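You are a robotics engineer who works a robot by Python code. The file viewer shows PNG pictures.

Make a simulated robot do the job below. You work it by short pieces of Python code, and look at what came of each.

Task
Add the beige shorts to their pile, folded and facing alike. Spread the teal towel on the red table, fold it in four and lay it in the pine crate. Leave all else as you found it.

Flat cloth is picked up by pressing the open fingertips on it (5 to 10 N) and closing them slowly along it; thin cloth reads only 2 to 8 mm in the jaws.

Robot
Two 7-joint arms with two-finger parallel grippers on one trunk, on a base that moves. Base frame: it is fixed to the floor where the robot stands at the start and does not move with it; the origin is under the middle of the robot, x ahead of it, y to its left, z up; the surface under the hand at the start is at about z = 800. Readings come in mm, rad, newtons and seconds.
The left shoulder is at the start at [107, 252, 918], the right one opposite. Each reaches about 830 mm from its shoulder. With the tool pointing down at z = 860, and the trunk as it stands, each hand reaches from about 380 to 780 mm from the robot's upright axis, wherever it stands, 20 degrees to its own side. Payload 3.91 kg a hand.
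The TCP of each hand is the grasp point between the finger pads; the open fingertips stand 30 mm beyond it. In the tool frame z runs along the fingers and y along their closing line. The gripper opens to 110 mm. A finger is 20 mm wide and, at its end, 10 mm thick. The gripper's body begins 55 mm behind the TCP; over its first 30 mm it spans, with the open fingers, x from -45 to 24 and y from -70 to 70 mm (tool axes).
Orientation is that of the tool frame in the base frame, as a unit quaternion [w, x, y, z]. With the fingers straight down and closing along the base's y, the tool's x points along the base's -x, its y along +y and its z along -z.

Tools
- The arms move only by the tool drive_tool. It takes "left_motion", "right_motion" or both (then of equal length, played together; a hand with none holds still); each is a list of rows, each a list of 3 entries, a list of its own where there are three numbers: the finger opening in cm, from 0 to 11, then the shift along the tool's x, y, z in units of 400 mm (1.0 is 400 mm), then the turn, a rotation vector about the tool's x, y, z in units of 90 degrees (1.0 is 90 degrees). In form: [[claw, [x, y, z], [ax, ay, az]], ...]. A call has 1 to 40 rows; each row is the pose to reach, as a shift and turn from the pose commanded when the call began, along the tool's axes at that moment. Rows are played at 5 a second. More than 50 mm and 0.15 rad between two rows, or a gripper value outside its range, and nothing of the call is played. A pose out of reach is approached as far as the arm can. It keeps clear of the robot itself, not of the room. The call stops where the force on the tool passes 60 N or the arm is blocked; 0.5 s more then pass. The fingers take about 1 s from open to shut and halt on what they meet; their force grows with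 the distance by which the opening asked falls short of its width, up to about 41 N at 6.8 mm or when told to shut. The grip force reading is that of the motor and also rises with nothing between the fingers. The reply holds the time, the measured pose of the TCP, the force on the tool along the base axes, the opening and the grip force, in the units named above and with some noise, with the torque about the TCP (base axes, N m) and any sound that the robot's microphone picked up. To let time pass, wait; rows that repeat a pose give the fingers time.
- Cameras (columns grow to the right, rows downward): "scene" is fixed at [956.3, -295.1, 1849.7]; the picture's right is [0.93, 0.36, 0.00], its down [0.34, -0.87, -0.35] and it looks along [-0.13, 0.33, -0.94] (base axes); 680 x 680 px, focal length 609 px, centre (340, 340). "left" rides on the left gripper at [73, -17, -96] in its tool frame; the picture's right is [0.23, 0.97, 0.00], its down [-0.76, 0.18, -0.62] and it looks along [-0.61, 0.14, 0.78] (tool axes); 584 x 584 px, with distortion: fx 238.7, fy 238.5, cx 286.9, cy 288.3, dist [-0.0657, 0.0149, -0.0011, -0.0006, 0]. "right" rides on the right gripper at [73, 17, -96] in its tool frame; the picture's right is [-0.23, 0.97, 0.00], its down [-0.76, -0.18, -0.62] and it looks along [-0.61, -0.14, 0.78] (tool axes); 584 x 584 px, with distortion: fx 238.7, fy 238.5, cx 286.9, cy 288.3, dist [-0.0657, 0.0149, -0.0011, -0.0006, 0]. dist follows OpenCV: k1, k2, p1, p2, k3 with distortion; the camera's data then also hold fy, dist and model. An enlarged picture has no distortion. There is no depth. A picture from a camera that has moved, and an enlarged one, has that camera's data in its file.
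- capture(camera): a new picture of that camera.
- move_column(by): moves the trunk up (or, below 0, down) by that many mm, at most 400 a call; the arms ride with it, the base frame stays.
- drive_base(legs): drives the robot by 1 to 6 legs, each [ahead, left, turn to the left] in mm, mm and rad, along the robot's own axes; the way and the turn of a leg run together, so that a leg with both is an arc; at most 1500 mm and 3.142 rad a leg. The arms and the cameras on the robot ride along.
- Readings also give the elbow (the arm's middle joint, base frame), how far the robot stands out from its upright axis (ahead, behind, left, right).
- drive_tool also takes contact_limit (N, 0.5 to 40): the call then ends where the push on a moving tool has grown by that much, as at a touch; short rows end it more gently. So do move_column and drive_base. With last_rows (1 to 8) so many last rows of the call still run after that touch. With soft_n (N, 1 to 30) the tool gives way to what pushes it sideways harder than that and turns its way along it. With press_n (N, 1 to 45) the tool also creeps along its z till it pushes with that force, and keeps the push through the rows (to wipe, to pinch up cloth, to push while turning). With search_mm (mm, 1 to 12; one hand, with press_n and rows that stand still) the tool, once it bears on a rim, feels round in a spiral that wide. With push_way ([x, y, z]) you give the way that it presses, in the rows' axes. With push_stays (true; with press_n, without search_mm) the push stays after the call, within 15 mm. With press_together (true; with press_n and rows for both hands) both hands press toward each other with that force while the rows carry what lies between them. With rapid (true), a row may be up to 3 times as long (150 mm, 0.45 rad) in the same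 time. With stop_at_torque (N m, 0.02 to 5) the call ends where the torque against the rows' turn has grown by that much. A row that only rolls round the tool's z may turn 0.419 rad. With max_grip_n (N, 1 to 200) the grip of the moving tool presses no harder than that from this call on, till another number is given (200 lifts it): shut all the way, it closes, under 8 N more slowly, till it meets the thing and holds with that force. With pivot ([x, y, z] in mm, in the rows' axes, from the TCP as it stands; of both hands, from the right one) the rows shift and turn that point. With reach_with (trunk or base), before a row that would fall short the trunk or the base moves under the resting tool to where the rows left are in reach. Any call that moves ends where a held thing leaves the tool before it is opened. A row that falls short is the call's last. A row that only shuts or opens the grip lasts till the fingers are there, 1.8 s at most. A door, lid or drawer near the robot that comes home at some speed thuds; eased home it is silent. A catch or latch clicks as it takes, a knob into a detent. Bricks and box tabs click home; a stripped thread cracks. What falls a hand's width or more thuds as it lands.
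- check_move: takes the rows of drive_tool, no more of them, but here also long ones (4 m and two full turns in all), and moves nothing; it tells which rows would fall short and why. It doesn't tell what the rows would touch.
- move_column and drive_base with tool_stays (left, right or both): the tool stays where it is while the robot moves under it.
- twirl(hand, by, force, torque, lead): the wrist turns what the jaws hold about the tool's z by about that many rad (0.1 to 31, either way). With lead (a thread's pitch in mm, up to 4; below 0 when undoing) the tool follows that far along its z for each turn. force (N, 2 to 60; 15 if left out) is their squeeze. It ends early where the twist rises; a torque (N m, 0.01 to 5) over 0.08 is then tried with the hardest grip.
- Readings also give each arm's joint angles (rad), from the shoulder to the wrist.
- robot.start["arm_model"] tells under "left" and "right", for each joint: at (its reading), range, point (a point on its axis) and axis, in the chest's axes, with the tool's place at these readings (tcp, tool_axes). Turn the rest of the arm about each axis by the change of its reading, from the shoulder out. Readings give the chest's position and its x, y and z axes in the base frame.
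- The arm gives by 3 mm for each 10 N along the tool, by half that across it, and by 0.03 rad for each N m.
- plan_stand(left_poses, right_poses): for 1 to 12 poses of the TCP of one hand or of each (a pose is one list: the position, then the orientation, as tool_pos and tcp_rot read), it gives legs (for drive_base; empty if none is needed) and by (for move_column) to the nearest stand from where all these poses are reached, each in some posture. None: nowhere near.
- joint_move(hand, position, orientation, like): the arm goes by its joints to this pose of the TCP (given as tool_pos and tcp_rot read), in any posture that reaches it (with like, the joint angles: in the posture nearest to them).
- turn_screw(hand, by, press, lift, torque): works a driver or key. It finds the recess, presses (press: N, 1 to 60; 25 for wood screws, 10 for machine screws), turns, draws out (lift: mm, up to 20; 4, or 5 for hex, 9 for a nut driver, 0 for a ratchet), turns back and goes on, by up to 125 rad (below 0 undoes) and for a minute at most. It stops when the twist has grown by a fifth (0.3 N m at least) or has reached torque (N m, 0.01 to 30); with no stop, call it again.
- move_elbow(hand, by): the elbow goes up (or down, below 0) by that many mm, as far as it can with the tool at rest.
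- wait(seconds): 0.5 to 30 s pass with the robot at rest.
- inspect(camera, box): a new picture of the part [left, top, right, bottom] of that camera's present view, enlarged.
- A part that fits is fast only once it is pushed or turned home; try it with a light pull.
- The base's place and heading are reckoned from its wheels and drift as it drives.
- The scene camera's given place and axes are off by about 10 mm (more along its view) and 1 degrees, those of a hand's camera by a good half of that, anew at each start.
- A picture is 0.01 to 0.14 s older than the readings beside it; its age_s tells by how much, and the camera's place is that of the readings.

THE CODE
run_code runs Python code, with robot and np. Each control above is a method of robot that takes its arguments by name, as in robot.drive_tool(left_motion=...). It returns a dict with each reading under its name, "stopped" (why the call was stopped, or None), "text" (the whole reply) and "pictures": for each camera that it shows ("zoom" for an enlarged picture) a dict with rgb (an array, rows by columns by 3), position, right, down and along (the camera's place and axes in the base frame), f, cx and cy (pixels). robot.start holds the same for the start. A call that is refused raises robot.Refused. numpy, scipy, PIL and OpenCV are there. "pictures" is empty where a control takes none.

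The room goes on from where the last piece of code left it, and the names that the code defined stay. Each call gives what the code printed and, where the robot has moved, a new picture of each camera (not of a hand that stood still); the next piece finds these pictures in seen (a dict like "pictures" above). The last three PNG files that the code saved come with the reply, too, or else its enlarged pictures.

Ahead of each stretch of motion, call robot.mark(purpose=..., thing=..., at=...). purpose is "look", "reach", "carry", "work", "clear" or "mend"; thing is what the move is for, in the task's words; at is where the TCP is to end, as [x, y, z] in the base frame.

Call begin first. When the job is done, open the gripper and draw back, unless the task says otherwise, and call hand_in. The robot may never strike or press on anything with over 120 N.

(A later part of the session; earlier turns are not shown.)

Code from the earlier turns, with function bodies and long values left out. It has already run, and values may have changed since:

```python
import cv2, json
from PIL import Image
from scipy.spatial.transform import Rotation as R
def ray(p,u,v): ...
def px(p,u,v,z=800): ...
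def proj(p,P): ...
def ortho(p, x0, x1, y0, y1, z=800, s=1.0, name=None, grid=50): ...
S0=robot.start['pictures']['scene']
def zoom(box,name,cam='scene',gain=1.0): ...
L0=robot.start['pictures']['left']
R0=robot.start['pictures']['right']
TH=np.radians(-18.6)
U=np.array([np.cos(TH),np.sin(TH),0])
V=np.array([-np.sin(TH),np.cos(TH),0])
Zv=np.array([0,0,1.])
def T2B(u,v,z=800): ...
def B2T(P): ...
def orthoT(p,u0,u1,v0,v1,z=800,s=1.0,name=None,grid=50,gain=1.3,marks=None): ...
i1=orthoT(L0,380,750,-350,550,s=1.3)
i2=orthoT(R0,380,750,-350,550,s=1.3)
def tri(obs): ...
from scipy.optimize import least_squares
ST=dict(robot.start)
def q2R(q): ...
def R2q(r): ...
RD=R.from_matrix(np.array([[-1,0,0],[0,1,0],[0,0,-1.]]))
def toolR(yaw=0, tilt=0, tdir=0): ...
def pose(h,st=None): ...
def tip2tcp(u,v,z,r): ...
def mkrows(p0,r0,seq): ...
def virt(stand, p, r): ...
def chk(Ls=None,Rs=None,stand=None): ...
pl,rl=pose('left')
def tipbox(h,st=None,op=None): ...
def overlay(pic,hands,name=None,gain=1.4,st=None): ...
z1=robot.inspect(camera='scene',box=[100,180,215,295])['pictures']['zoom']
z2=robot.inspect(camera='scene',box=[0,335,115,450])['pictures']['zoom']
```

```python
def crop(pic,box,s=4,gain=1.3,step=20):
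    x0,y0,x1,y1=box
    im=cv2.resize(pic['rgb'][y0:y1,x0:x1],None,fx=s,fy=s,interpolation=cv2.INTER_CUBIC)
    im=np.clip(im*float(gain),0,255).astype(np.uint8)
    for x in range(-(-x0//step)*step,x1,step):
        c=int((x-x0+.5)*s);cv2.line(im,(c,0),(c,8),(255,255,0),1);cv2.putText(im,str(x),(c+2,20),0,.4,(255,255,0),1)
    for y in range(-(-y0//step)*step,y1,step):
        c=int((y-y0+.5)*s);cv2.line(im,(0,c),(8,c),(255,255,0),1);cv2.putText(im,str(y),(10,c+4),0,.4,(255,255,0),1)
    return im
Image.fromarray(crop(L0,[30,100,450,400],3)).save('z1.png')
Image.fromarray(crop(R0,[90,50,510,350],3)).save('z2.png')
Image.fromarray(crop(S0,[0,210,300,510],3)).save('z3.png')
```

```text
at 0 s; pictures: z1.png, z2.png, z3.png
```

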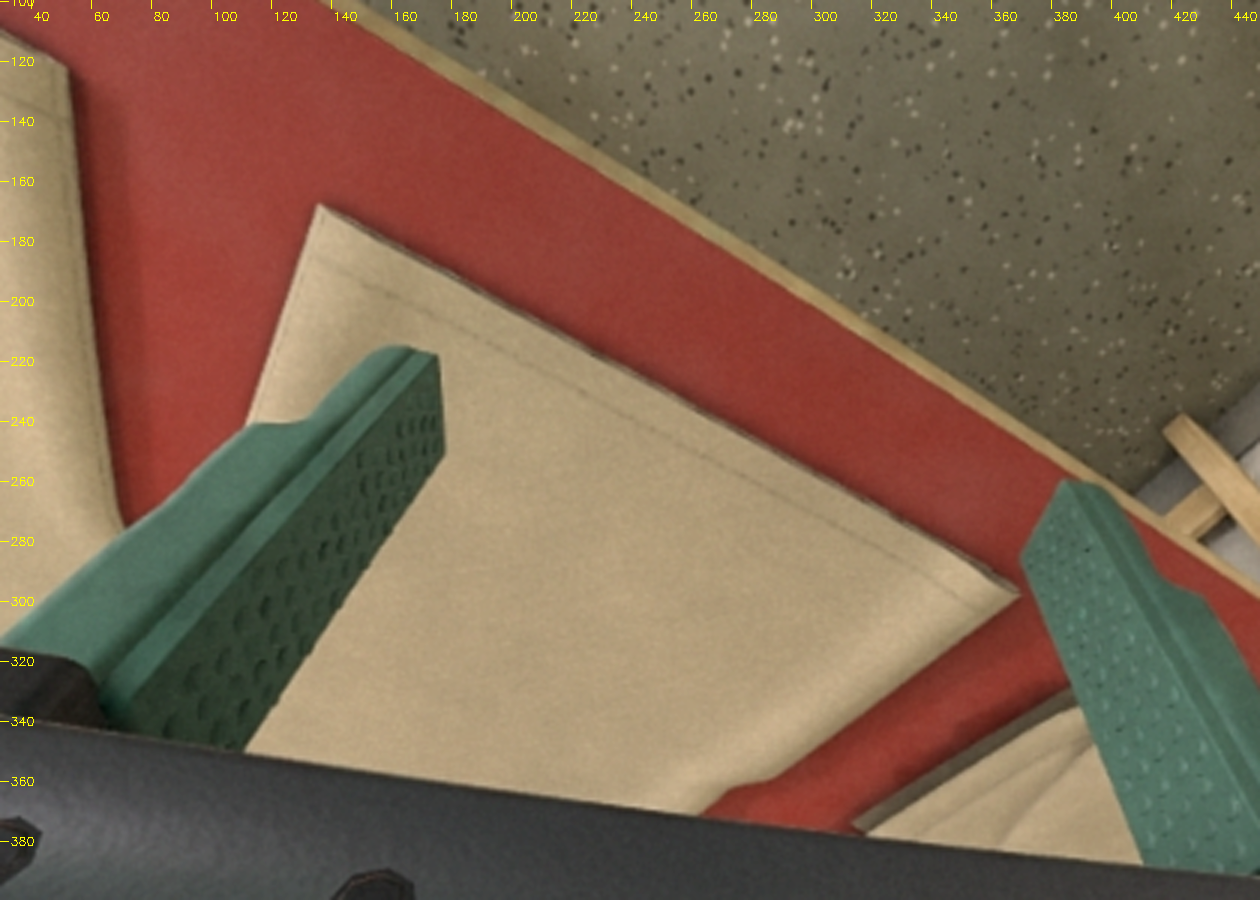

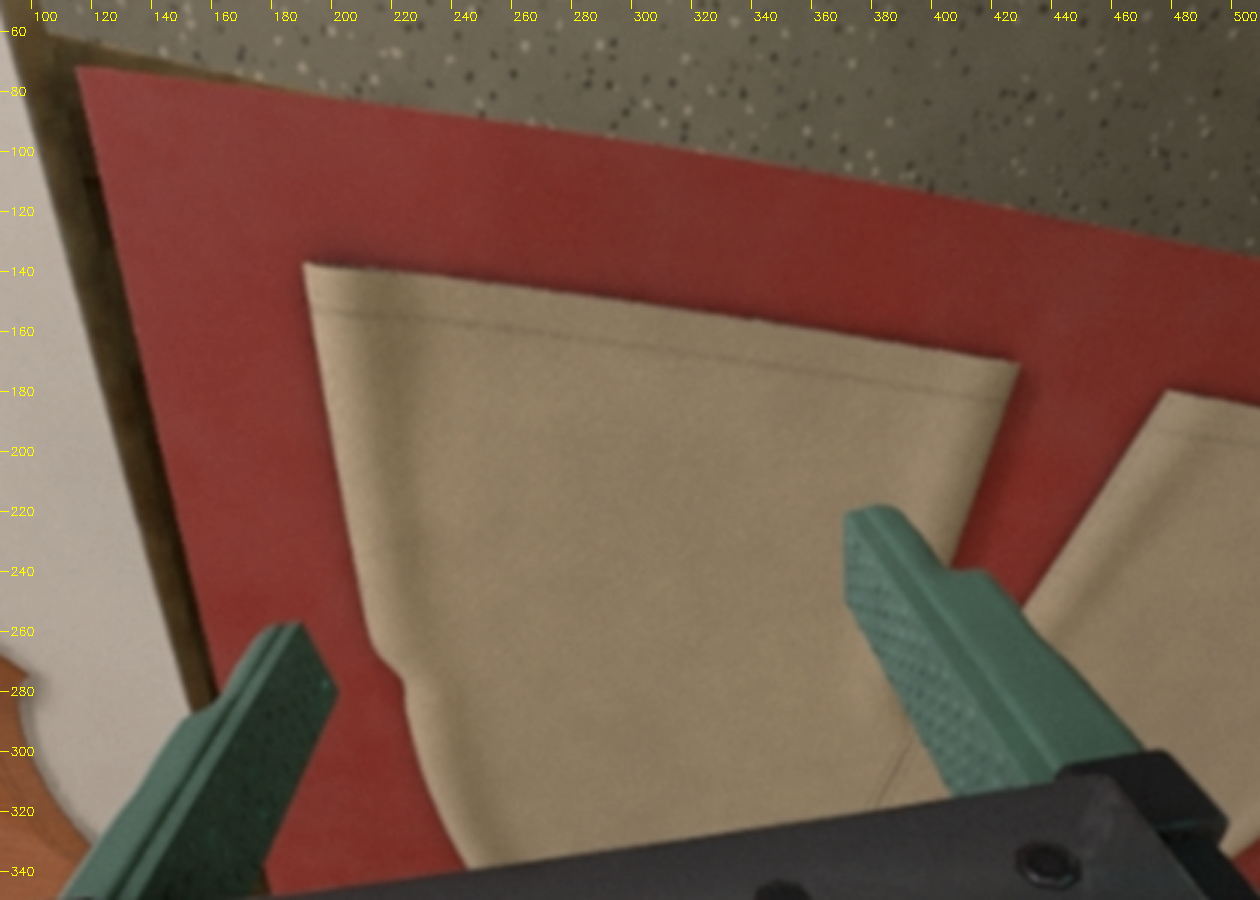

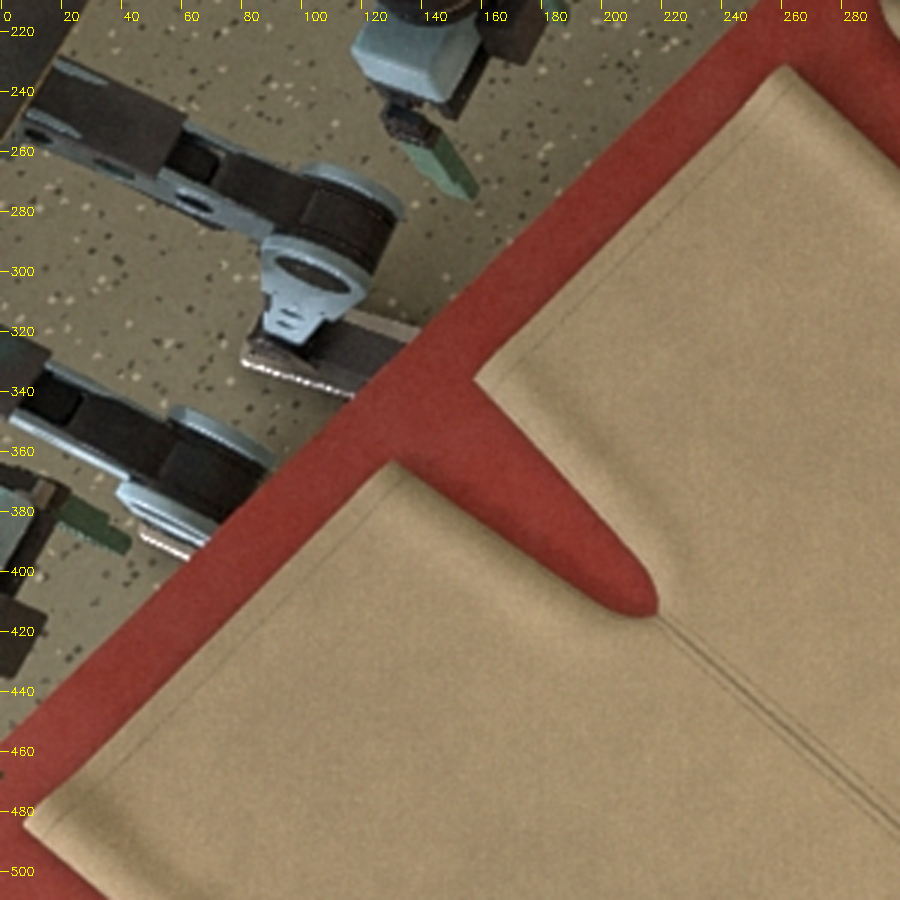

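```python
def adj(pic,d):
    # d: shift (3) and turn (3) in the camera's own axes
    M=np.array([pic['right'],pic['down'],pic['along']],float).T
    Uu,_,Vt=np.linalg.svd(M);M=Uu@Vt
    M2=M@R.from_rotvec(d[3:]).as_matrix()
    q=dict(pic);q['position']=np.array(pic['position'])+M@d[:3];q['right'],q['down'],q['along']=M2.T
    return q
E0=dict(robot.start)
FT={'left':[((10,-55,30),(175.5,218)),((-10,-55,30),(178,251)),((10,55,30),(383.5,259.5)),((-10,55,30),(370,285))],
    'right':[((10,-55,30),(189.5,257)),((-10,-55,30),(202.5,280)),((10,55,30),(371,220.5)),((-10,55,30),(371,250))]}
feats={'Lout':[(262,231.5),(369.5,298),None],'Lin':[(158,336.5),(135.5,167.5),(478.5,179.5)],'Rin':[(130.5,363.5),(52.5,121.5),(429.5,171)],'Rout':[(8,485),None,(190.5,137)]}
stips=[('left',(-10,-55,30),(160,273.5)),('left',(-10,55,30),(188.1,218.9)),('right',(-10,55,30),(41.6,395.5))]
def res(x):
    cs,cl,cr=x[:6],x[6:12],x[12:18];eh={'left':x[18:21],'right':x[21:24]};zt=x[24];P=x[25:].reshape(-1,3)
    S=adj(S0,cs);C={'left':adj(L0,cl),'right':adj(R0,cr)}
    r=[cs/np.r_[10,10,20,[.0175]*3],cl/np.r_[6,6,10,[.01]*3],cr/np.r_[6,6,10,[.01]*3],eh['left']/2.5,eh['right']/2.5,[(zt-803)/4],(P[:,2]-zt)/1.5]
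    for h in C:
        p,ro=pose(h,E0)
        for t,uv in FT[h]: r.append((proj(C[h],p+ro.apply(t))-uv)/1.5)
    for h,t,uv in stips:
        p,ro=pose(h,E0);r.append((proj(S,p+eh[h]+ro.apply(t))-uv)/.8)
    for Pi,(s,l,rr) in zip(P,feats.values()):
        r.append((proj(S,Pi)-s)/.8)
        if l: r.append((proj(C['left'],Pi-eh['left'])-l)/1)
        if rr: r.append((proj(C['right'],Pi-eh['right'])-rr)/1)
    return np.concatenate([np.ravel(a) for a in r])
x0=np.r_[np.zeros(24),803,np.ravel([px(S0,*f[0],803) for f in feats.values()])]
sol=least_squares(res,x0);x=sol.x
np.set_printoptions(precision=3,suppress=True,linewidth=150)
print(sol.cost,x[:25]);print([B2T(p).round(1) for p in x[25:].reshape(-1,3)]);print(sol.fun.round(1))
CAL={'scene':x[:6],'left':x[6:12],'right':x[12:18]}
Sc=adj(S0,CAL['scene'])
orthoT(Sc,380,1200,-350,1150,z=803,s=0.9,name='o.png');
```

```text
10.48791455990923 [  0.816  -2.611   0.052  -0.013  -0.004   0.008   4.028  -1.151  16.596   0.003  -0.001   0.009   3.256   0.361  -1.691  -0.005   0.013  -0.004
  -0.338  -2.815  -1.92    0.346   2.654   2.035 802.559]
[array([493.7, 395.4, 803. ]), array([490.5, 111.1, 802.4]), array([489.2,  43.6, 802.4]), array([ 483.5, -238.6,  802.4])]
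[ 0.1 -0.3  0.  -0.8 -0.2  0.5  0.7 -0.2  1.7  0.3 -0.1  0.9  0.5  0.1 -0.2 -0.5  1.3 -0.4 -0.1 -1.1 -0.8  0.1  1.1  0.8 -0.1  0.3 -0.1 -0.1 -0.1
  0.5 -0.8  0.2  0.6  0.1 -0.5 -1.   1.1 -0.  -0.3  0.4  1.1 -0.4 -0.8 -0.2 -0.1  0.2 -1.5 -0.4  0.6  0.1  0.2  0.2  0.5  0.3 -0.2 -0.3  0.4  0.1
  0.   0.3  0.1  0.4  0.1 -0.1 -0.2  0.2  0.1 -0.2 -0.1  0.1  0.1]
at 0 s; pictures: o.png
```

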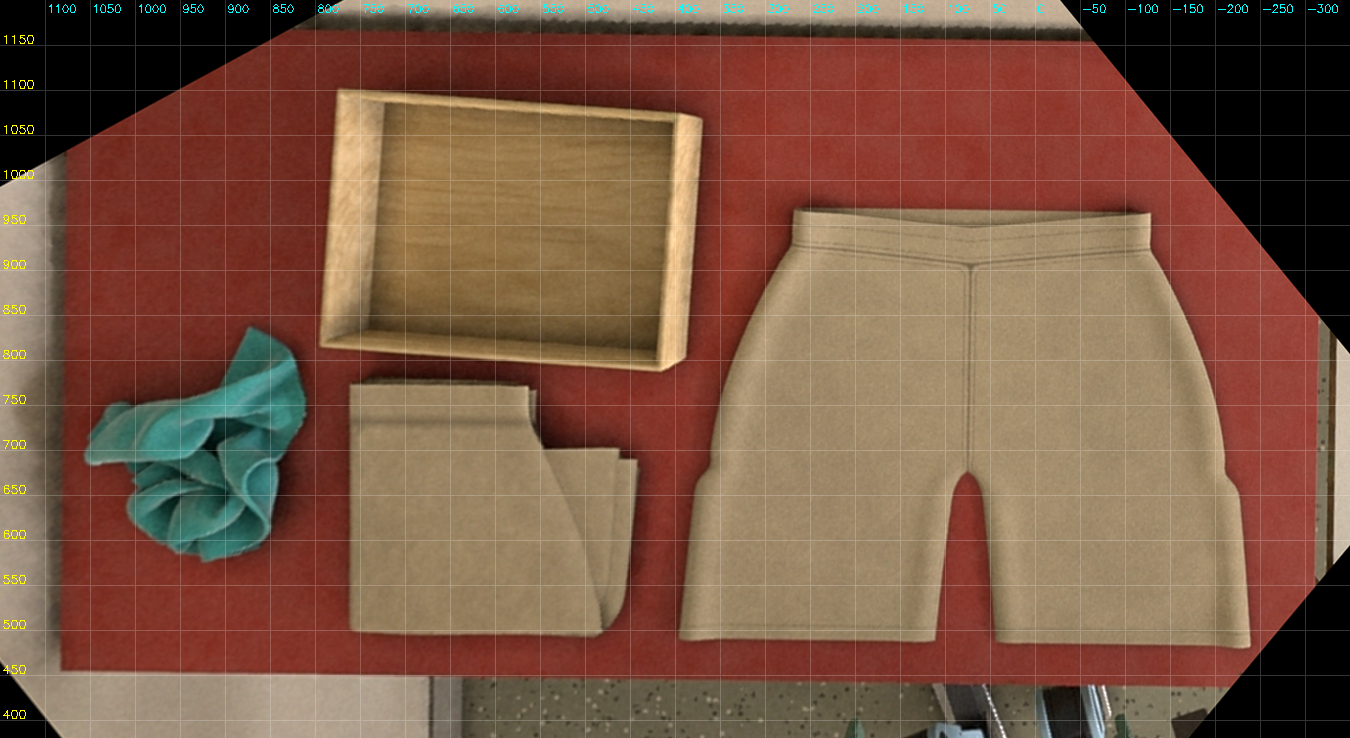

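```python
TH=np.radians(-19.35)
U=np.array([np.cos(TH),np.sin(TH),0]);V=np.array([-np.sin(TH),np.cos(TH),0])
AM=robot.start['arm_model']
def rod(a,t):
    K=np.array([[0,-a[2],a[1]],[a[2],0,-a[0]],[-a[1],a[0],0]]);return np.eye(3)+np.sin(t)*K+(1-np.cos(t))*K@K
for h in AM:
    AM[h]['A']=np.array(AM[h]['axis']);AM[h]['A']/=np.linalg.norm(AM[h]['A'],axis=1)[:,None];AM[h]['P']=np.array(AM[h]['point']);AM[h]['rg']=np.array(AM[h]['range'])
def chest(st=None):
    st=st or ST
    return np.array(st['chest position'],float),np.array(st['chest axes'],float).T
def fk(h,q,ch=None):
    m=AM[h];c,Rm=ch or chest();t=c.copy();pts=[];axs=[]
    for i in range(7):
        pts.append(Rm@m['P'][i]+t);axs.append(Rm@m['A'][i])
        Ri=rod(m['A'][i],q[i]-m['at'][i]);t=t+Rm@(m['P'][i]-Ri@m['P'][i]);Rm=Rm@Ri
    return Rm@np.array(m['tcp'])+t,Rm@np.array(m['tool_axes']).T,np.array(pts),np.array(axs)
def ik(h,p,r,q0,ch=None,it=80,mg=.03):
    q=np.array(q0,float);rg=AM[h]['rg'];Rt=r.as_matrix()
    for k in range(it):
        pp,Rm,pts,axs=fk(h,q,ch)
        e=np.r_[(p-pp)/300,R.from_matrix(Rt@Rm.T).as_rotvec()]
        if np.linalg.norm(e)<1e-3:break
        J=np.vstack([np.cross(axs,pp-pts).T/300,axs.T]);w=np.ones(7)
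        for _ in range(2):
            Jw=J*w;dq=w*(Jw.T@np.linalg.solve(Jw@Jw.T+1e-3*np.eye(6),e))
            w[((q<=rg[:,0]+mg+1e-6)&(dq<0))|((q>=rg[:,1]-mg-1e-6)&(dq>0))]=0
        q=np.clip(q+dq*min(1,.4/(np.abs(dq).max()+1e-9)),rg[:,0]+mg,rg[:,1]-mg)
    return q,np.linalg.norm(e)
def marg(h,q): rg=AM[h]['rg'];return np.minimum(q-rg[:,0],rg[:,1]-q)
for h in AM:
    p,Rm,pts,_=fk(h,ST[h+'_joint angles']);print(h,p,Rm.round(2).tolist(),pts[[1,3,5]])
rng=np.random.default_rng(0)
def sols(h,p,r,ch=None,n=30):
    out=[];rg=AM[h]['rg']
    for k in range(n):
        q,e=ik(h,p,r,rng.uniform(rg[:,0],rg[:,1]),ch)
        if e<2e-3: out.append((marg(h,q)[[0,1,2,4,5,6]].min(),q,fk(h,q,ch)[2][3]))
    return sorted(out,key=lambda a:-a[0])
def show(h,p,r,stand,k=4,ch=None):
    p,r=virt(stand,p,r);s=sols(h,p,r,ch);print(h,'robot frame',p.round(),len(s))
    for m,q,e in s[:k]: print('   ',round(m,2),q.round(2),e.round())
orthoT(Sc,380,1200,-350,1150,z=803,s=0.9,name='o.png');
for stand in [(150,480,-35),(130,440,-30)]:
    rL=toolR(-90,15,-90);rR=toolR(-90,0,0)
    show('left',tip2tcp(930,265,805,rL),rL,stand);show('right',tip2tcp(525,385,805,rR),rR,stand)
```

```text
left [492.39   86.447 950.585] [[-1.0, -0.01, 0.0], [-0.01, 1.0, -0.01], [-0.0, -0.01, -1.0]] [[ 107.274  252.1    918.088]
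 [ 390.056  366.213 1054.742]
 [ 491.67    87.693 1140.49 ]]
right [ 448.163 -293.122 1008.974] [[-1.0, 0.0, -0.0], [0.0, 1.0, -0.01], [0.0, -0.01, -1.0]] [[ 107.274 -251.9    918.088]
 [ 200.306 -468.943 1154.526]
 [ 448.988 -291.498 1198.981]]
left robot frame [756. 276. 834.] 11
    0.34 [ 2.3   0.34 -1.08  0.56 -1.81  1.67  2.38] [429. 338. 943.]
    0.3 [ 2.27  0.32 -0.91  0.56 -1.96  1.71  2.37] [431. 333. 935.]
    0.28 [ 2.58 -0.12  2.17  0.56 -1.95 -1.49 -1.31] [ 430.  236. 1004.]
    0.26 [ 2.24  0.29 -0.78  0.56  1.05 -1.75 -0.79] [432. 328. 929.]
right robot frame [360. 135. 835.] 11
    0.24 [ 2.61 -0.16 -1.52  1.67 -1.24  1.54 -0.35] [ 413. -169. 1026.]
    0.23 [ 2.47 -0.17 -1.41  1.67 -1.36  1.68 -0.31] [ 423. -165.  987.]
    0.22 [ 2.41 -0.19 -1.36  1.67 -1.42  1.74 -0.3 ] [ 425. -161.  968.]
    0.17 [ 2.47 -0.17 -1.41  1.67  1.78 -1.67  2.83] [ 423. -165.  987.]
left robot frame [775. 253. 834.] 0
right robot frame [368. 148. 835.] 7
    0.21 [ 2.61 -0.19 -1.53  1.6  -1.24  1.53 -0.3 ] [ 409. -159. 1026.]
    0.21 [ 2.57 -0.2  -1.49  1.6  -1.28  1.58 -0.28] [ 413. -158. 1014.]
    0.16 [ 2.6  -0.19 -1.52  1.6   1.89 -1.54  2.85] [ 410. -158. 1024.]
    0.07 [ 2.23 -0.27 -1.22  1.6   1.54 -1.93  2.9 ] [ 421. -137.  917.]
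at 0 s; pictures: o.png
```

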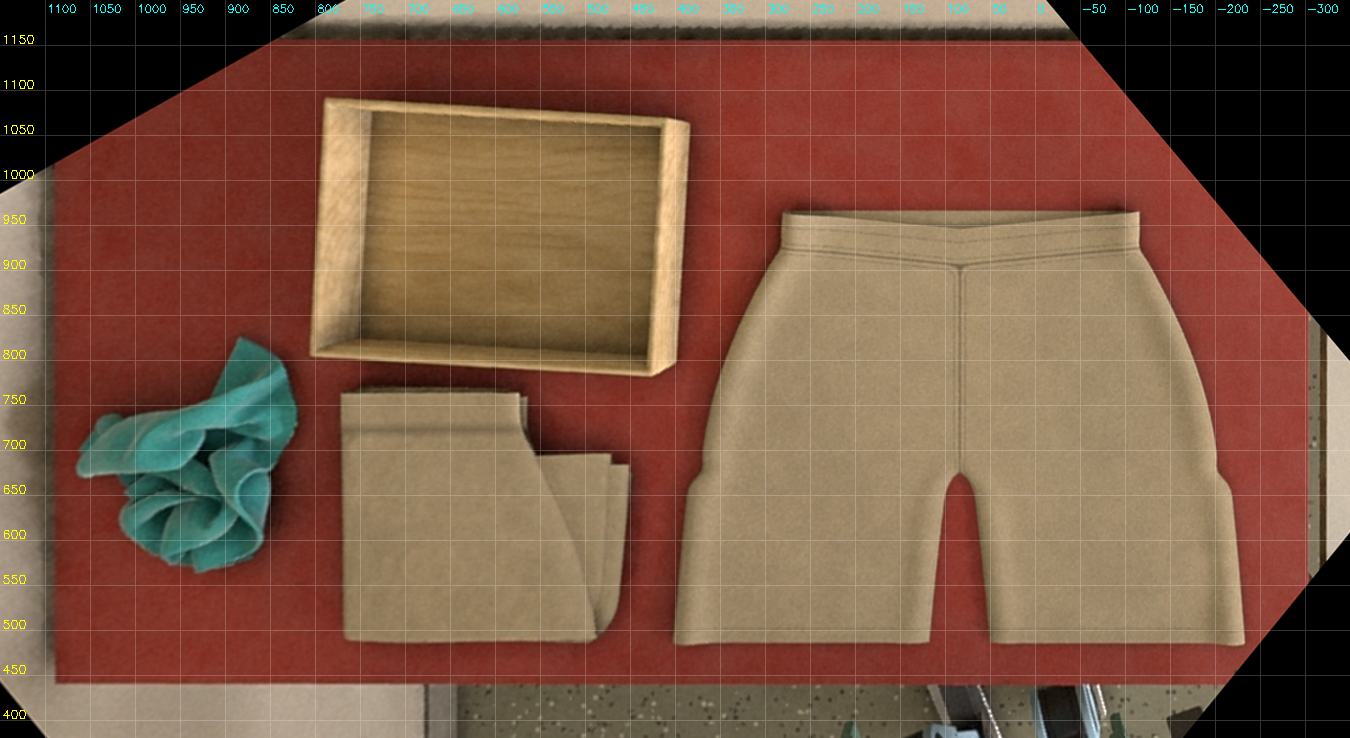

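```python
# everything is planned in the table frame; REG maps it to the (drifting) base frame
REG=dict(th=TH,o=np.zeros(3))
def Rtb(): return R.from_euler('z',REG['th'])
def T2B(p): return Rtb().apply(np.asarray(p,float))+REG['o']
def B2T(p): return Rtb().inv().apply(np.asarray(p,float)-REG['o'])
TH0=TH
def camT(pic,name):
    q=adj(pic,CAL[name])
    Ri=R.from_euler('z',-TH0) if name=='scene' else Rtb().inv()
    q['position']=Ri.apply(q['position']-(0 if name=='scene' else REG['o']))
    for k in('right','down','along'): q[k]=Ri.apply(q[k])
    return q
U=np.array([1.,0,0]);V=np.array([0,1.,0])
def toolR(yaw=0,tu=0,tv=0):
    # fingers lean tu deg toward +u and tv deg toward +v
    return R.from_rotvec(np.radians([tv,0,0]))*R.from_rotvec(np.radians([0,-tu,0]))*R.from_euler('z',np.radians(yaw))*RD
def pose(h,st=None):
    st=st or ST
    return B2T(st[h+'_tool_pos']),Rtb().inv()*q2R(st[h+'_tcp_rot'])
def tip(h,st=None):
    p,r=pose(h,st);return p+r.apply([0,0,30])
def tcp(t,r): return np.asarray(t,float)-r.apply([0,0,30])
def stand_now():
    x,y,h=ST['robot x, y, heading'];p=B2T([x,y,0]);return np.array([p[0],p[1],np.degrees(h-REG['th'])])
def chestT(stand=None):
    c,M=chest();c=B2T(c);M=Rtb().inv().as_matrix()@M
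    if stand is None: return c,M
    s=stand_now();Rv=R.from_euler('z',np.radians(stand[2]-s[2]))
    return Rv.apply(c-[s[0],s[1],0])+[stand[0],stand[1],0],Rv.as_matrix()@M
def virt(stand,p,r):
    s=stand_now();Rv=R.from_euler('z',np.radians(s[2]-stand[2]))
    return Rv.apply(p-[stand[0],stand[1],0])+[s[0],s[1],0],Rv*r
def best(h,t,r,q0,ch):
    # best posture near q0 along the self-motion
    out=[]
    for d in np.linspace(-.9,.9,13):
        q=np.array(q0,float);q[2]+=d;q[0]-=.3*d
        q,e=ik(h,tcp(t,r),r,q,ch)
        if e<2e-3: out.append((marg(h,q)[[0,1,2,4,5,6]].min(),q))
    return max(out,key=lambda a:a[0]) if out else (-1,np.array(q0))
def segd(A,B):
    a=np.concatenate([np.linspace(A[i],A[i+1],12) for i in range(len(A)-1)]);b=np.concatenate([np.linspace(B[i],B[i+1],12) for i in range(len(B)-1)])
    return np.linalg.norm(a[:,None]-b[None],axis=2).min()
QA={'left':np.array([2.6,.3,-1.3,1.3,1.9,-1.7,.8]),'right':np.array([2.6,0,-1.5,1.6,1.9,-1.55,1.2])}
def report(steps):
    q=dict(QA)
    for nm,stand,L,Rr in steps:
        ch=chestT(stand);sk={};s=nm+' '+str(stand)
        for h,(t,r) in(('left',L),('right',Rr)):
            m,q[h]=best(h,t,r,q[h],ch);p,_,pts,_=fk(h,q[h],ch);sk[h]=[pts[1],pts[3],pts[5],p]
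            s+=f'\n   {h} m={m:.2f} q={q[h].round(2)} elbow={pts[3].round()}'
        print(s,' gap',round(segd(sk['left'],sk['right'])))
s1=(165,430,-35);s2=(165,235,-35)
report([('grasp',s1,((925,250,803),toolR(0,22,0)),((535,366,803),toolR(0,0,0))),
 ('lift',s1,((922,175,898),toolR(0,25,0)),((538,185,993),toolR(0,0,15))),
 ('end',s2,((925,-63,812),toolR(0,28,10)),((535,-179,812),toolR(0,0,35))),
 ('off',s2,((925,-110,850),toolR(0,30,0)),((535,-240,850),toolR(0,0,35))),
 ('cross',s2,((690,55,808),toolR(-90,0,0)),((690,-175,808),toolR(-90,0,0)))])
```

```text
grasp (165, 430, -35)
   left m=0.47 q=[ 2.48  0.57 -1.65  1.23  1.36 -1.54  1.27] elbow=[727. 534. 977.]
   right m=0.17 q=[ 2.7  -0.24 -1.57  1.64  1.98 -1.44  1.23] elbow=[ 408.   86. 1050.]  gap 192
lift (165, 430, -35)
   left m=0.37 q=[ 2.59  0.24 -1.63  0.79  1.38 -1.62  1.12] elbow=[ 687.  438. 1020.]
   right m=0.20 q=[ 2.76  0.25 -1.33  1.47  2.23 -1.76  0.81] elbow=[ 315.  -45. 1080.]  gap 258
end (165, 235, -35)
   left m=0.28 q=[ 2.39 -0.12 -1.37  0.24  0.92 -1.57  0.89] elbow=[625. 138. 961.]
   right m=0.48 q=[ 2.48  0.67 -1.67  1.5   2.33 -1.49  0.2 ] elbow=[ 229. -339.  973.]  gap 321
off (165, 235, -35)
   left m=-1.00 q=[ 2.39 -0.12 -1.37  0.24  0.92 -1.57  0.89] elbow=[625. 138. 961.]
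   right m=0.36 q=[ 2.58  0.65 -1.74  1.27  2.41 -1.65  0.04] elbow=[ 230. -333.  997.]  gap 344
cross (165, 235, -35)
   left m=0.36 q=[ 2.56  0.62 -1.61  1.78  1.82 -1.64  0.21] elbow=[724. 360. 998.]
   right m=0.39 q=[ 2.57  0.04 -1.82  0.86  1.95 -1.59  1.75] elbow=[ 383. -202. 1010.]  gap 230
at 0 s; pictures: none, as the robot has not moved
```

```python
for s1 in [(190,430,-35),(205,420,-30),(190,440,-42)]:
    s2=(s1[0],s1[1]-230,s1[2])
    report([('grasp',s1,((920,250,803),toolR(0,25,0)),((542,366,803),toolR(0,0,0))),
     ('lift',s1,((917,195,883),toolR(0,28,0)),((545,200,988),toolR(0,0,15))),
     ('end',s2,((920,-63,812),toolR(0,30,15)),((542,-179,812),toolR(0,0,35))),
     ('off',s2,((920,-120,850),toolR(0,30,0)),((542,-240,850),toolR(0,0,35)))])
```

```text
grasp (190, 430, -35)
   left m=0.45 q=[ 2.5   0.61 -1.68  1.42  1.32 -1.56  1.41] elbow=[752. 549. 981.]
   right m=0.19 q=[ 2.72 -0.22 -1.56  1.71  1.99 -1.43  1.28] elbow=[ 429.   81. 1055.]  gap 200
lift (190, 430, -35)
   left m=0.37 q=[ 2.6   0.4  -1.64  1.17  1.35 -1.64  1.33] elbow=[ 731.  486. 1018.]
   right m=0.23 q=[ 2.7   0.25 -1.23  1.56  2.2  -1.78  0.92] elbow=[ 346.  -50. 1065.]  gap 262
end (190, 200, -35)
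   left m=0.40 q=[ 2.55  0.14 -1.92  0.89  1.4  -1.61  1.23] elbow=[ 701.  176. 1000.]
   right m=0.55 q=[ 2.42  0.71 -1.56  1.66  2.27 -1.46  0.34] elbow=[ 244. -380.  959.]  gap 312
off (190, 200, -35)
   left m=0.45 q=[ 2.51  0.1  -1.67  0.76  1.29 -1.54  1.25] elbow=[693. 162. 995.]
   right m=0.41 q=[ 2.53  0.72 -1.63  1.46  2.35 -1.6   0.19] elbow=[ 237. -378.  984.]  gap 339
grasp (205, 420, -30)
   left m=0.46 q=[ 2.5   0.49 -1.68  1.39  1.34 -1.54  1.42] elbow=[752. 549. 985.]
   right m=0.26 q=[ 2.68 -0.14 -1.53  1.83  1.96 -1.45  1.43] elbow=[ 471.   67. 1048.]  gap 206
lift (205, 420, -30)
   left m=0.36 q=[ 2.6   0.28 -1.64  1.13  1.37 -1.62  1.33] elbow=[ 728.  486. 1022.]
   right m=0.23 q=[ 2.74  0.38 -1.25  1.71  2.25 -1.74  1.03] elbow=[ 370.  -75. 1070.]  gap 262
end (205, 190, -30)
   left m=0.41 q=[ 2.55  0.01 -1.92  0.83  1.43 -1.6   1.21] elbow=[695. 174. 999.]
   right m=0.56 q=[ 2.38  0.89 -1.49  1.83  2.24 -1.45  0.43] elbow=[ 253. -404.  946.]  gap 312
off (205, 190, -30)
   left m=0.37 q=[ 2.49 -0.03 -1.6   0.68  1.24 -1.54  1.22] elbow=[686. 158. 990.]
   right m=0.41 q=[ 2.51  0.92 -1.56  1.65  2.32 -1.59  0.28] elbow=[ 241. -403.  971.]  gap 339
grasp (190, 440, -42)
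   left m=0.41 q=[ 2.51  0.8  -1.67  1.55  1.3  -1.6   1.46] elbow=[770. 552. 975.]
   right m=0.09 q=[ 2.76 -0.32 -1.58  1.61  2.03 -1.4   1.15] elbow=[ 394.   98. 1061.]  gap 190
lift (190, 440, -42)
   left m=0.32 q=[ 2.61  0.59 -1.64  1.32  1.32 -1.69  1.4 ] elbow=[ 755.  491. 1013.]
   right m=0.23 q=[ 2.73  0.11 -1.28  1.42  2.2  -1.77  0.78] elbow=[ 317.  -22. 1075.]  gap 267
end (190, 210, -42)
   left m=0.36 q=[ 2.58  0.36 -1.92  1.09  1.38 -1.65  1.33] elbow=[ 731.  186. 1006.]
   right m=0.52 q=[ 2.44  0.5  -1.6   1.48  2.3  -1.49  0.24] elbow=[ 237. -350.  968.]  gap 312
off (190, 210, -42)
   left m=0.42 q=[ 2.53  0.33 -1.66  0.99  1.26 -1.59  1.36] elbow=[728. 174. 997.]
   right m=0.39 q=[ 2.58  0.49 -1.75  1.26  2.44 -1.61  0.05] elbow=[ 235. -342. 1005.]  gap 339
at 0 s; pictures: none, as the robot has not moved
```

```python
PICS={}
def upd(r,show=True):
    global ST
    ST={**ST,**{k:v for k,v in r.items() if k!='pictures'}}
    if show:
        s=f"t={r['t']} stopped={r['stopped']} stand={stand_now().round(1)}"
        for h in('left','right'):
            s+=f"\n {h}: tip={tip(h).round(1)} open={ST[h+'_opening']} grip={ST[h+'_finger_force']} F={Rtb().inv().apply(ST[h+'_force']).round(1)} elbow={B2T(ST[h+'_elbow']).round()} q={np.round(ST[h+'_joint angles'],2)}"
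        print(s)
        extra=[l for l in r['text'].split('\n') if not l.split(':')[0].startswith(('left_','right_','trunk travel','robot x','stands out','chest')) and not l.startswith('t:')]
        if extra: print(' |',' | '.join(extra))
    return r
def leg_to(st):
    s=stand_now();th=np.radians(st[2]-s[2])
    d=R.from_euler('z',-np.radians(s[2])).apply([st[0]-s[0],st[1]-s[1],0])[:2]
    if abs(th)>1e-4:
        Vm=np.array([[np.sin(th),-(1-np.cos(th))],[1-np.cos(th),np.sin(th)]])/th;d=np.linalg.solve(Vm,d)
    return [float(d[0]),float(d[1]),float(th)]
def mark(purpose,thing,t): robot.mark(purpose=purpose,thing=thing,at=[float(a) for a in T2B(t)])
s1=(195,430,-32)
lg=leg_to(s1);print(lg)
# where the hands and elbows pass on the arc
s=stand_now()
for f in np.linspace(0,1,6):
    th=lg[2]*f+1e-9;Vm=np.array([[np.sin(th),-(1-np.cos(th))],[1-np.cos(th),np.sin(th)]])/th
    d=R.from_euler('z',np.radians(s[2])).apply(np.r_[Vm@np.array(lg[:2])*f,0])+[s[0],s[1],0];Rr=R.from_euler('z',np.radians(s[2])+th)
    print(d.round(),[(d+Rr.apply(a)).round().tolist() for a in([492,86,920],[390,366,1055],[107,252,918],[448,-293,980])])
mark('reach','beige shorts',[920,250,835])
r=upd(robot.drive_base(legs=[lg]));print(r['text'])
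```

```text
[151.70614791404665, 467.30628709314965, -0.8972265708990883]
[-0. -3.  0.] [[435.0, 242.0, 920.0], [246.0, 472.0, 1055.0], [17.0, 270.0, 918.0], [520.0, -130.0, 980.0]]
[ 6. 95.  0.] [[478.0, 258.0, 920.0], [333.0, 518.0, 1055.0], [72.0, 361.0, 918.0], [495.0, -123.0, 980.0]]
[ 30. 190.   0.] [[523.0, 266.0, 920.0], [427.0, 548.0, 1055.0], [142.0, 440.0, 918.0], [472.0, -112.0, 980.0]]
[ 70. 280.   0.] [[569.0, 266.0, 920.0], [525.0, 561.0, 1055.0], [225.0, 505.0, 918.0], [451.0, -96.0, 980.0]]
[126. 360.   0.] [[615.0, 258.0, 920.0], [624.0, 556.0, 1055.0], [318.0, 555.0, 918.0], [434.0, -78.0, 980.0]]
[195. 430.   0.] [[658.0, 242.0, 920.0], [720.0, 534.0, 1055.0], [419.0, 587.0, 918.0], [420.0, -56.0, 980.0]]
t=4.4 stopped=None stand=[192.5 431.5 -33.6]
 left: tip=[655.1 231.2 920.4] open=109.9 grip=0.0 F=[-0.3  0.4 -0.2] elbow=[ 723.  521. 1055.] q=[ 2.71  0.44 -1.46  1.67  2.01 -1.8   1.32]
 right: tip=[408.9 -60.8 979.4] open=109.9 grip=0.1 F=[0.3 0.3 0. ] elbow=[ 105.  -71. 1154.] q=[ 0.41  2.37  0.74  1.8   2.38 -1.65  0.69]
t: 4.4
left_tool_pos: [694.8, 1.4, 950.4]
left_tcp_rot: [0.0, 0.441, 0.897, -0.005]
left_force: [-0.1, 0.5, -0.2]
left_torque: [-0.06, -0.02, 0.0]
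left_opening: 109.9
left_finger_force: 0.0
left_joint angles: [2.712, 0.438, -1.459, 1.674, 2.007, -1.805, 1.319]
left_elbow: [855.0, 251.9, 1055.0]
right_tool_pos: [365.9, -192.8, 1009.4]
right_tcp_rot: [-0.003, 0.447, 0.895, -0.002]
right_force: [0.4, 0.2, 0.0]
right_torque: [-0.02, 0.05, 0.0]
right_opening: 109.9
right_finger_force: 0.1
right_joint angles: [0.414, 2.372, 0.74, 1.805, 2.382, -1.651, 0.691]
right_elbow: [75.1, -102.0, 1153.9]
trunk travel left (down, up): [-179.0, 335.0]
robot x, y, heading: [324.6, 343.3, -0.924]
stands out: [540.0, 320.0, 430.0, 550.0]
chest position: [383.9, 268.1, 931.1]
chest axes: [[0.461, -0.6089, -0.6455], [0.7969, 0.6041, -0.0008], [0.3904, -0.5141, 0.7637]]
at 4 s; pictures: scene, right, left
```

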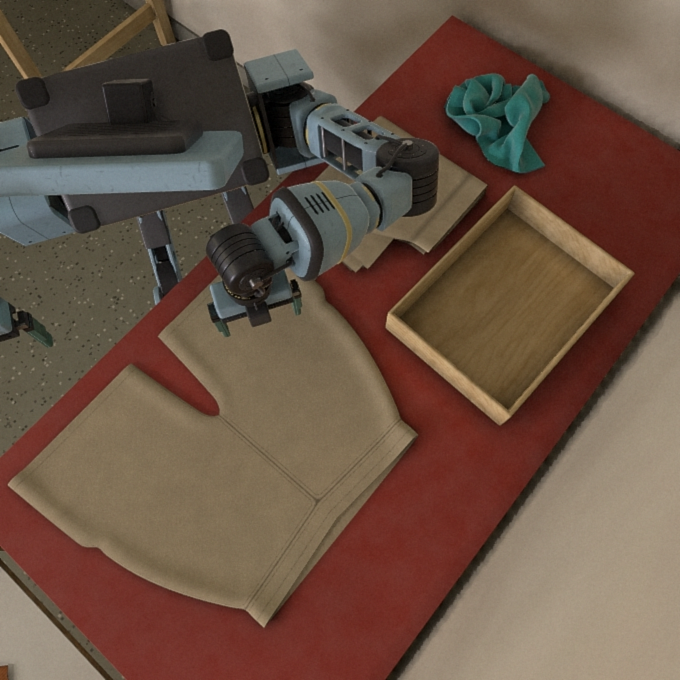

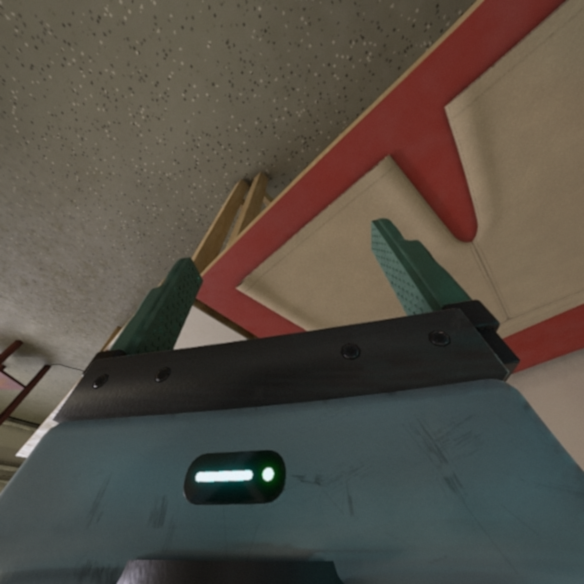

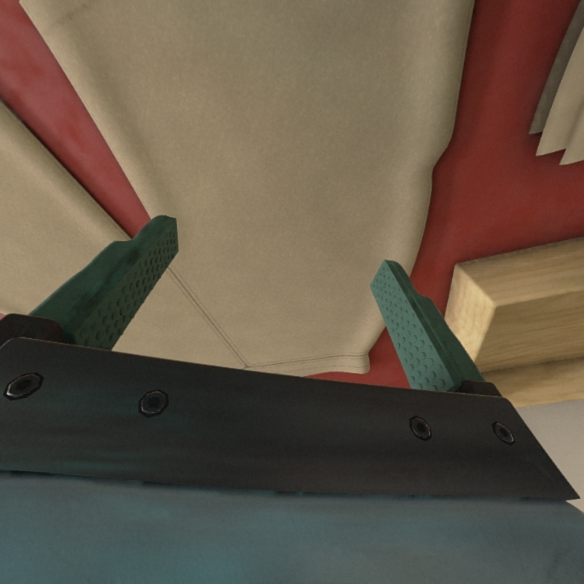

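```python
def cam(name,box=None):
    p=robot.capture(camera=name)['pictures'][name] if box is None else robot.inspect(camera=name,box=[int(b) for b in box])['pictures']['zoom']
    return camT(p,name)
def scz(center,half=57):
    c=proj(SC,np.array(center,float));x=int(np.clip(c[0]-half,0,680-2*half));y=int(np.clip(c[1]-half,0,680-2*half))
    return cam('scene',[x,y,x+2*half,y+2*half])
SC=camT(S0,'scene')
def tipbox(h,st=None,op=None):
    st=st or ST
    p,r=pose(h,st);o=(st[h+'_opening'] if op is None else op)/2
    return [np.array([p+r.apply([x,sg*(o+y),30]) for x,y in((-10,0),(10,0),(10,10),(-10,10))]) for sg in(-1,1)]
Image.fromarray(np.hstack([overlay(scz(tip('left')),['left']),overlay(scz(tip('right')),['right'])])).save('z1.png')
cl=cam('left');cr=cam('right')
mk=[(485,401),(485,117),(485,50),(485,-232),(675,84),(904,84),(965,280),(925,281),(965,-115)]
Image.fromarray(np.hstack([orthoT(cl,430,1020,0,560,z=803,s=1.2,marks=mk),orthoT(cr,430,1020,-300,260,z=803,s=1.2,marks=mk)])).save('o.png')
a=cam('left',[490,0,584,200]);Image.fromarray(a['rgb']).save('z2.png')
```

```text
at 4 s; pictures: z1.png, o.png, z2.png
```

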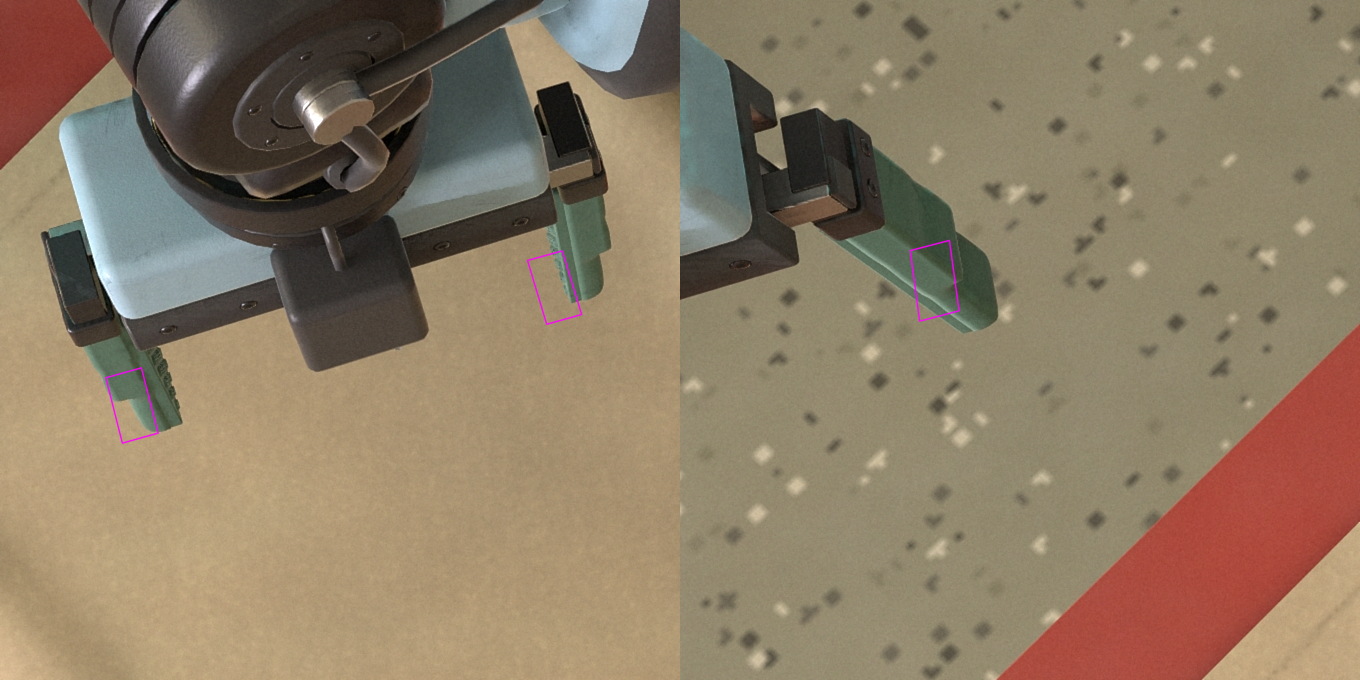

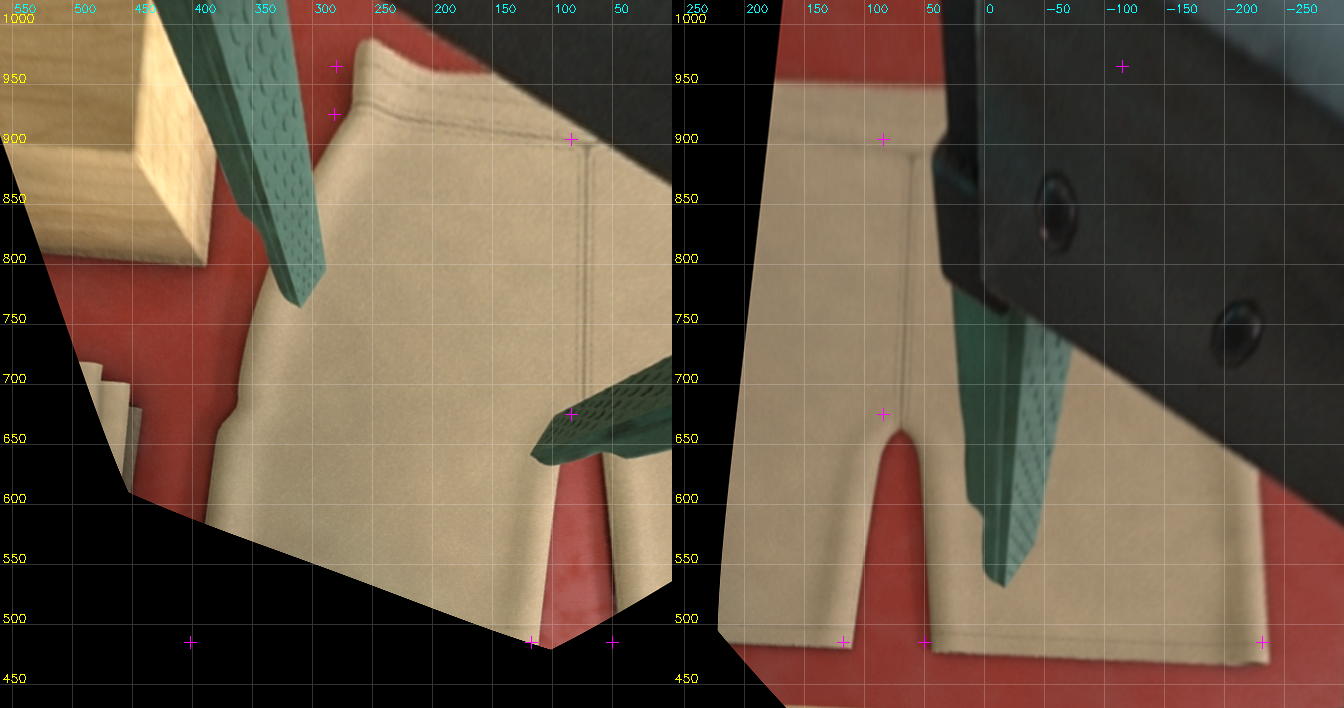

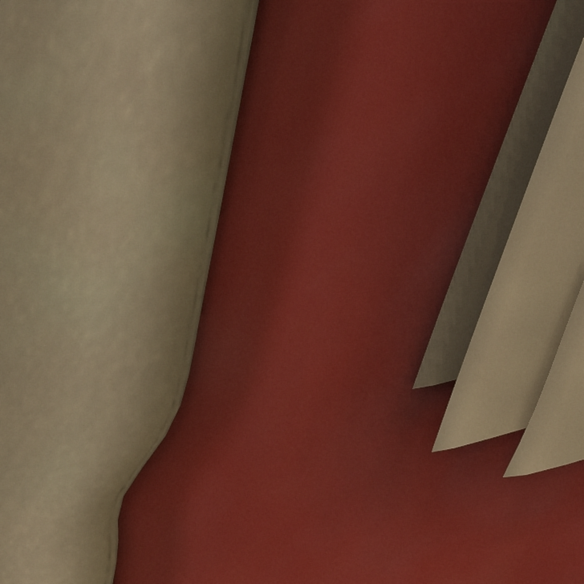

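```python
def rawz(center,half=57):
    c=proj(SC,np.array(center,float));x=int(np.clip(c[0]-half,0,680-2*half));y=int(np.clip(c[1]-half,0,680-2*half))
    return robot.inspect(camera='scene',box=[x,y,x+2*half,y+2*half])['pictures']['zoom']
def raw(name): return robot.capture(camera=name)['pictures'][name]
zl=rawz(tip('left'));zr=rawz(tip('right'));L1=raw('left');R1=raw('right');E1=dict(ST)
Image.fromarray(crop(R1,[200,80,540,340],3)).save('z1.png')
Image.fromarray(crop(L1,[220,100,584,400],3)).save('z2.png')
Image.fromarray(crop(S0,[200,200,440,520],3)).save('z3.png')
```

```text
at 4 s; pictures: z1.png, z2.png, z3.png
```

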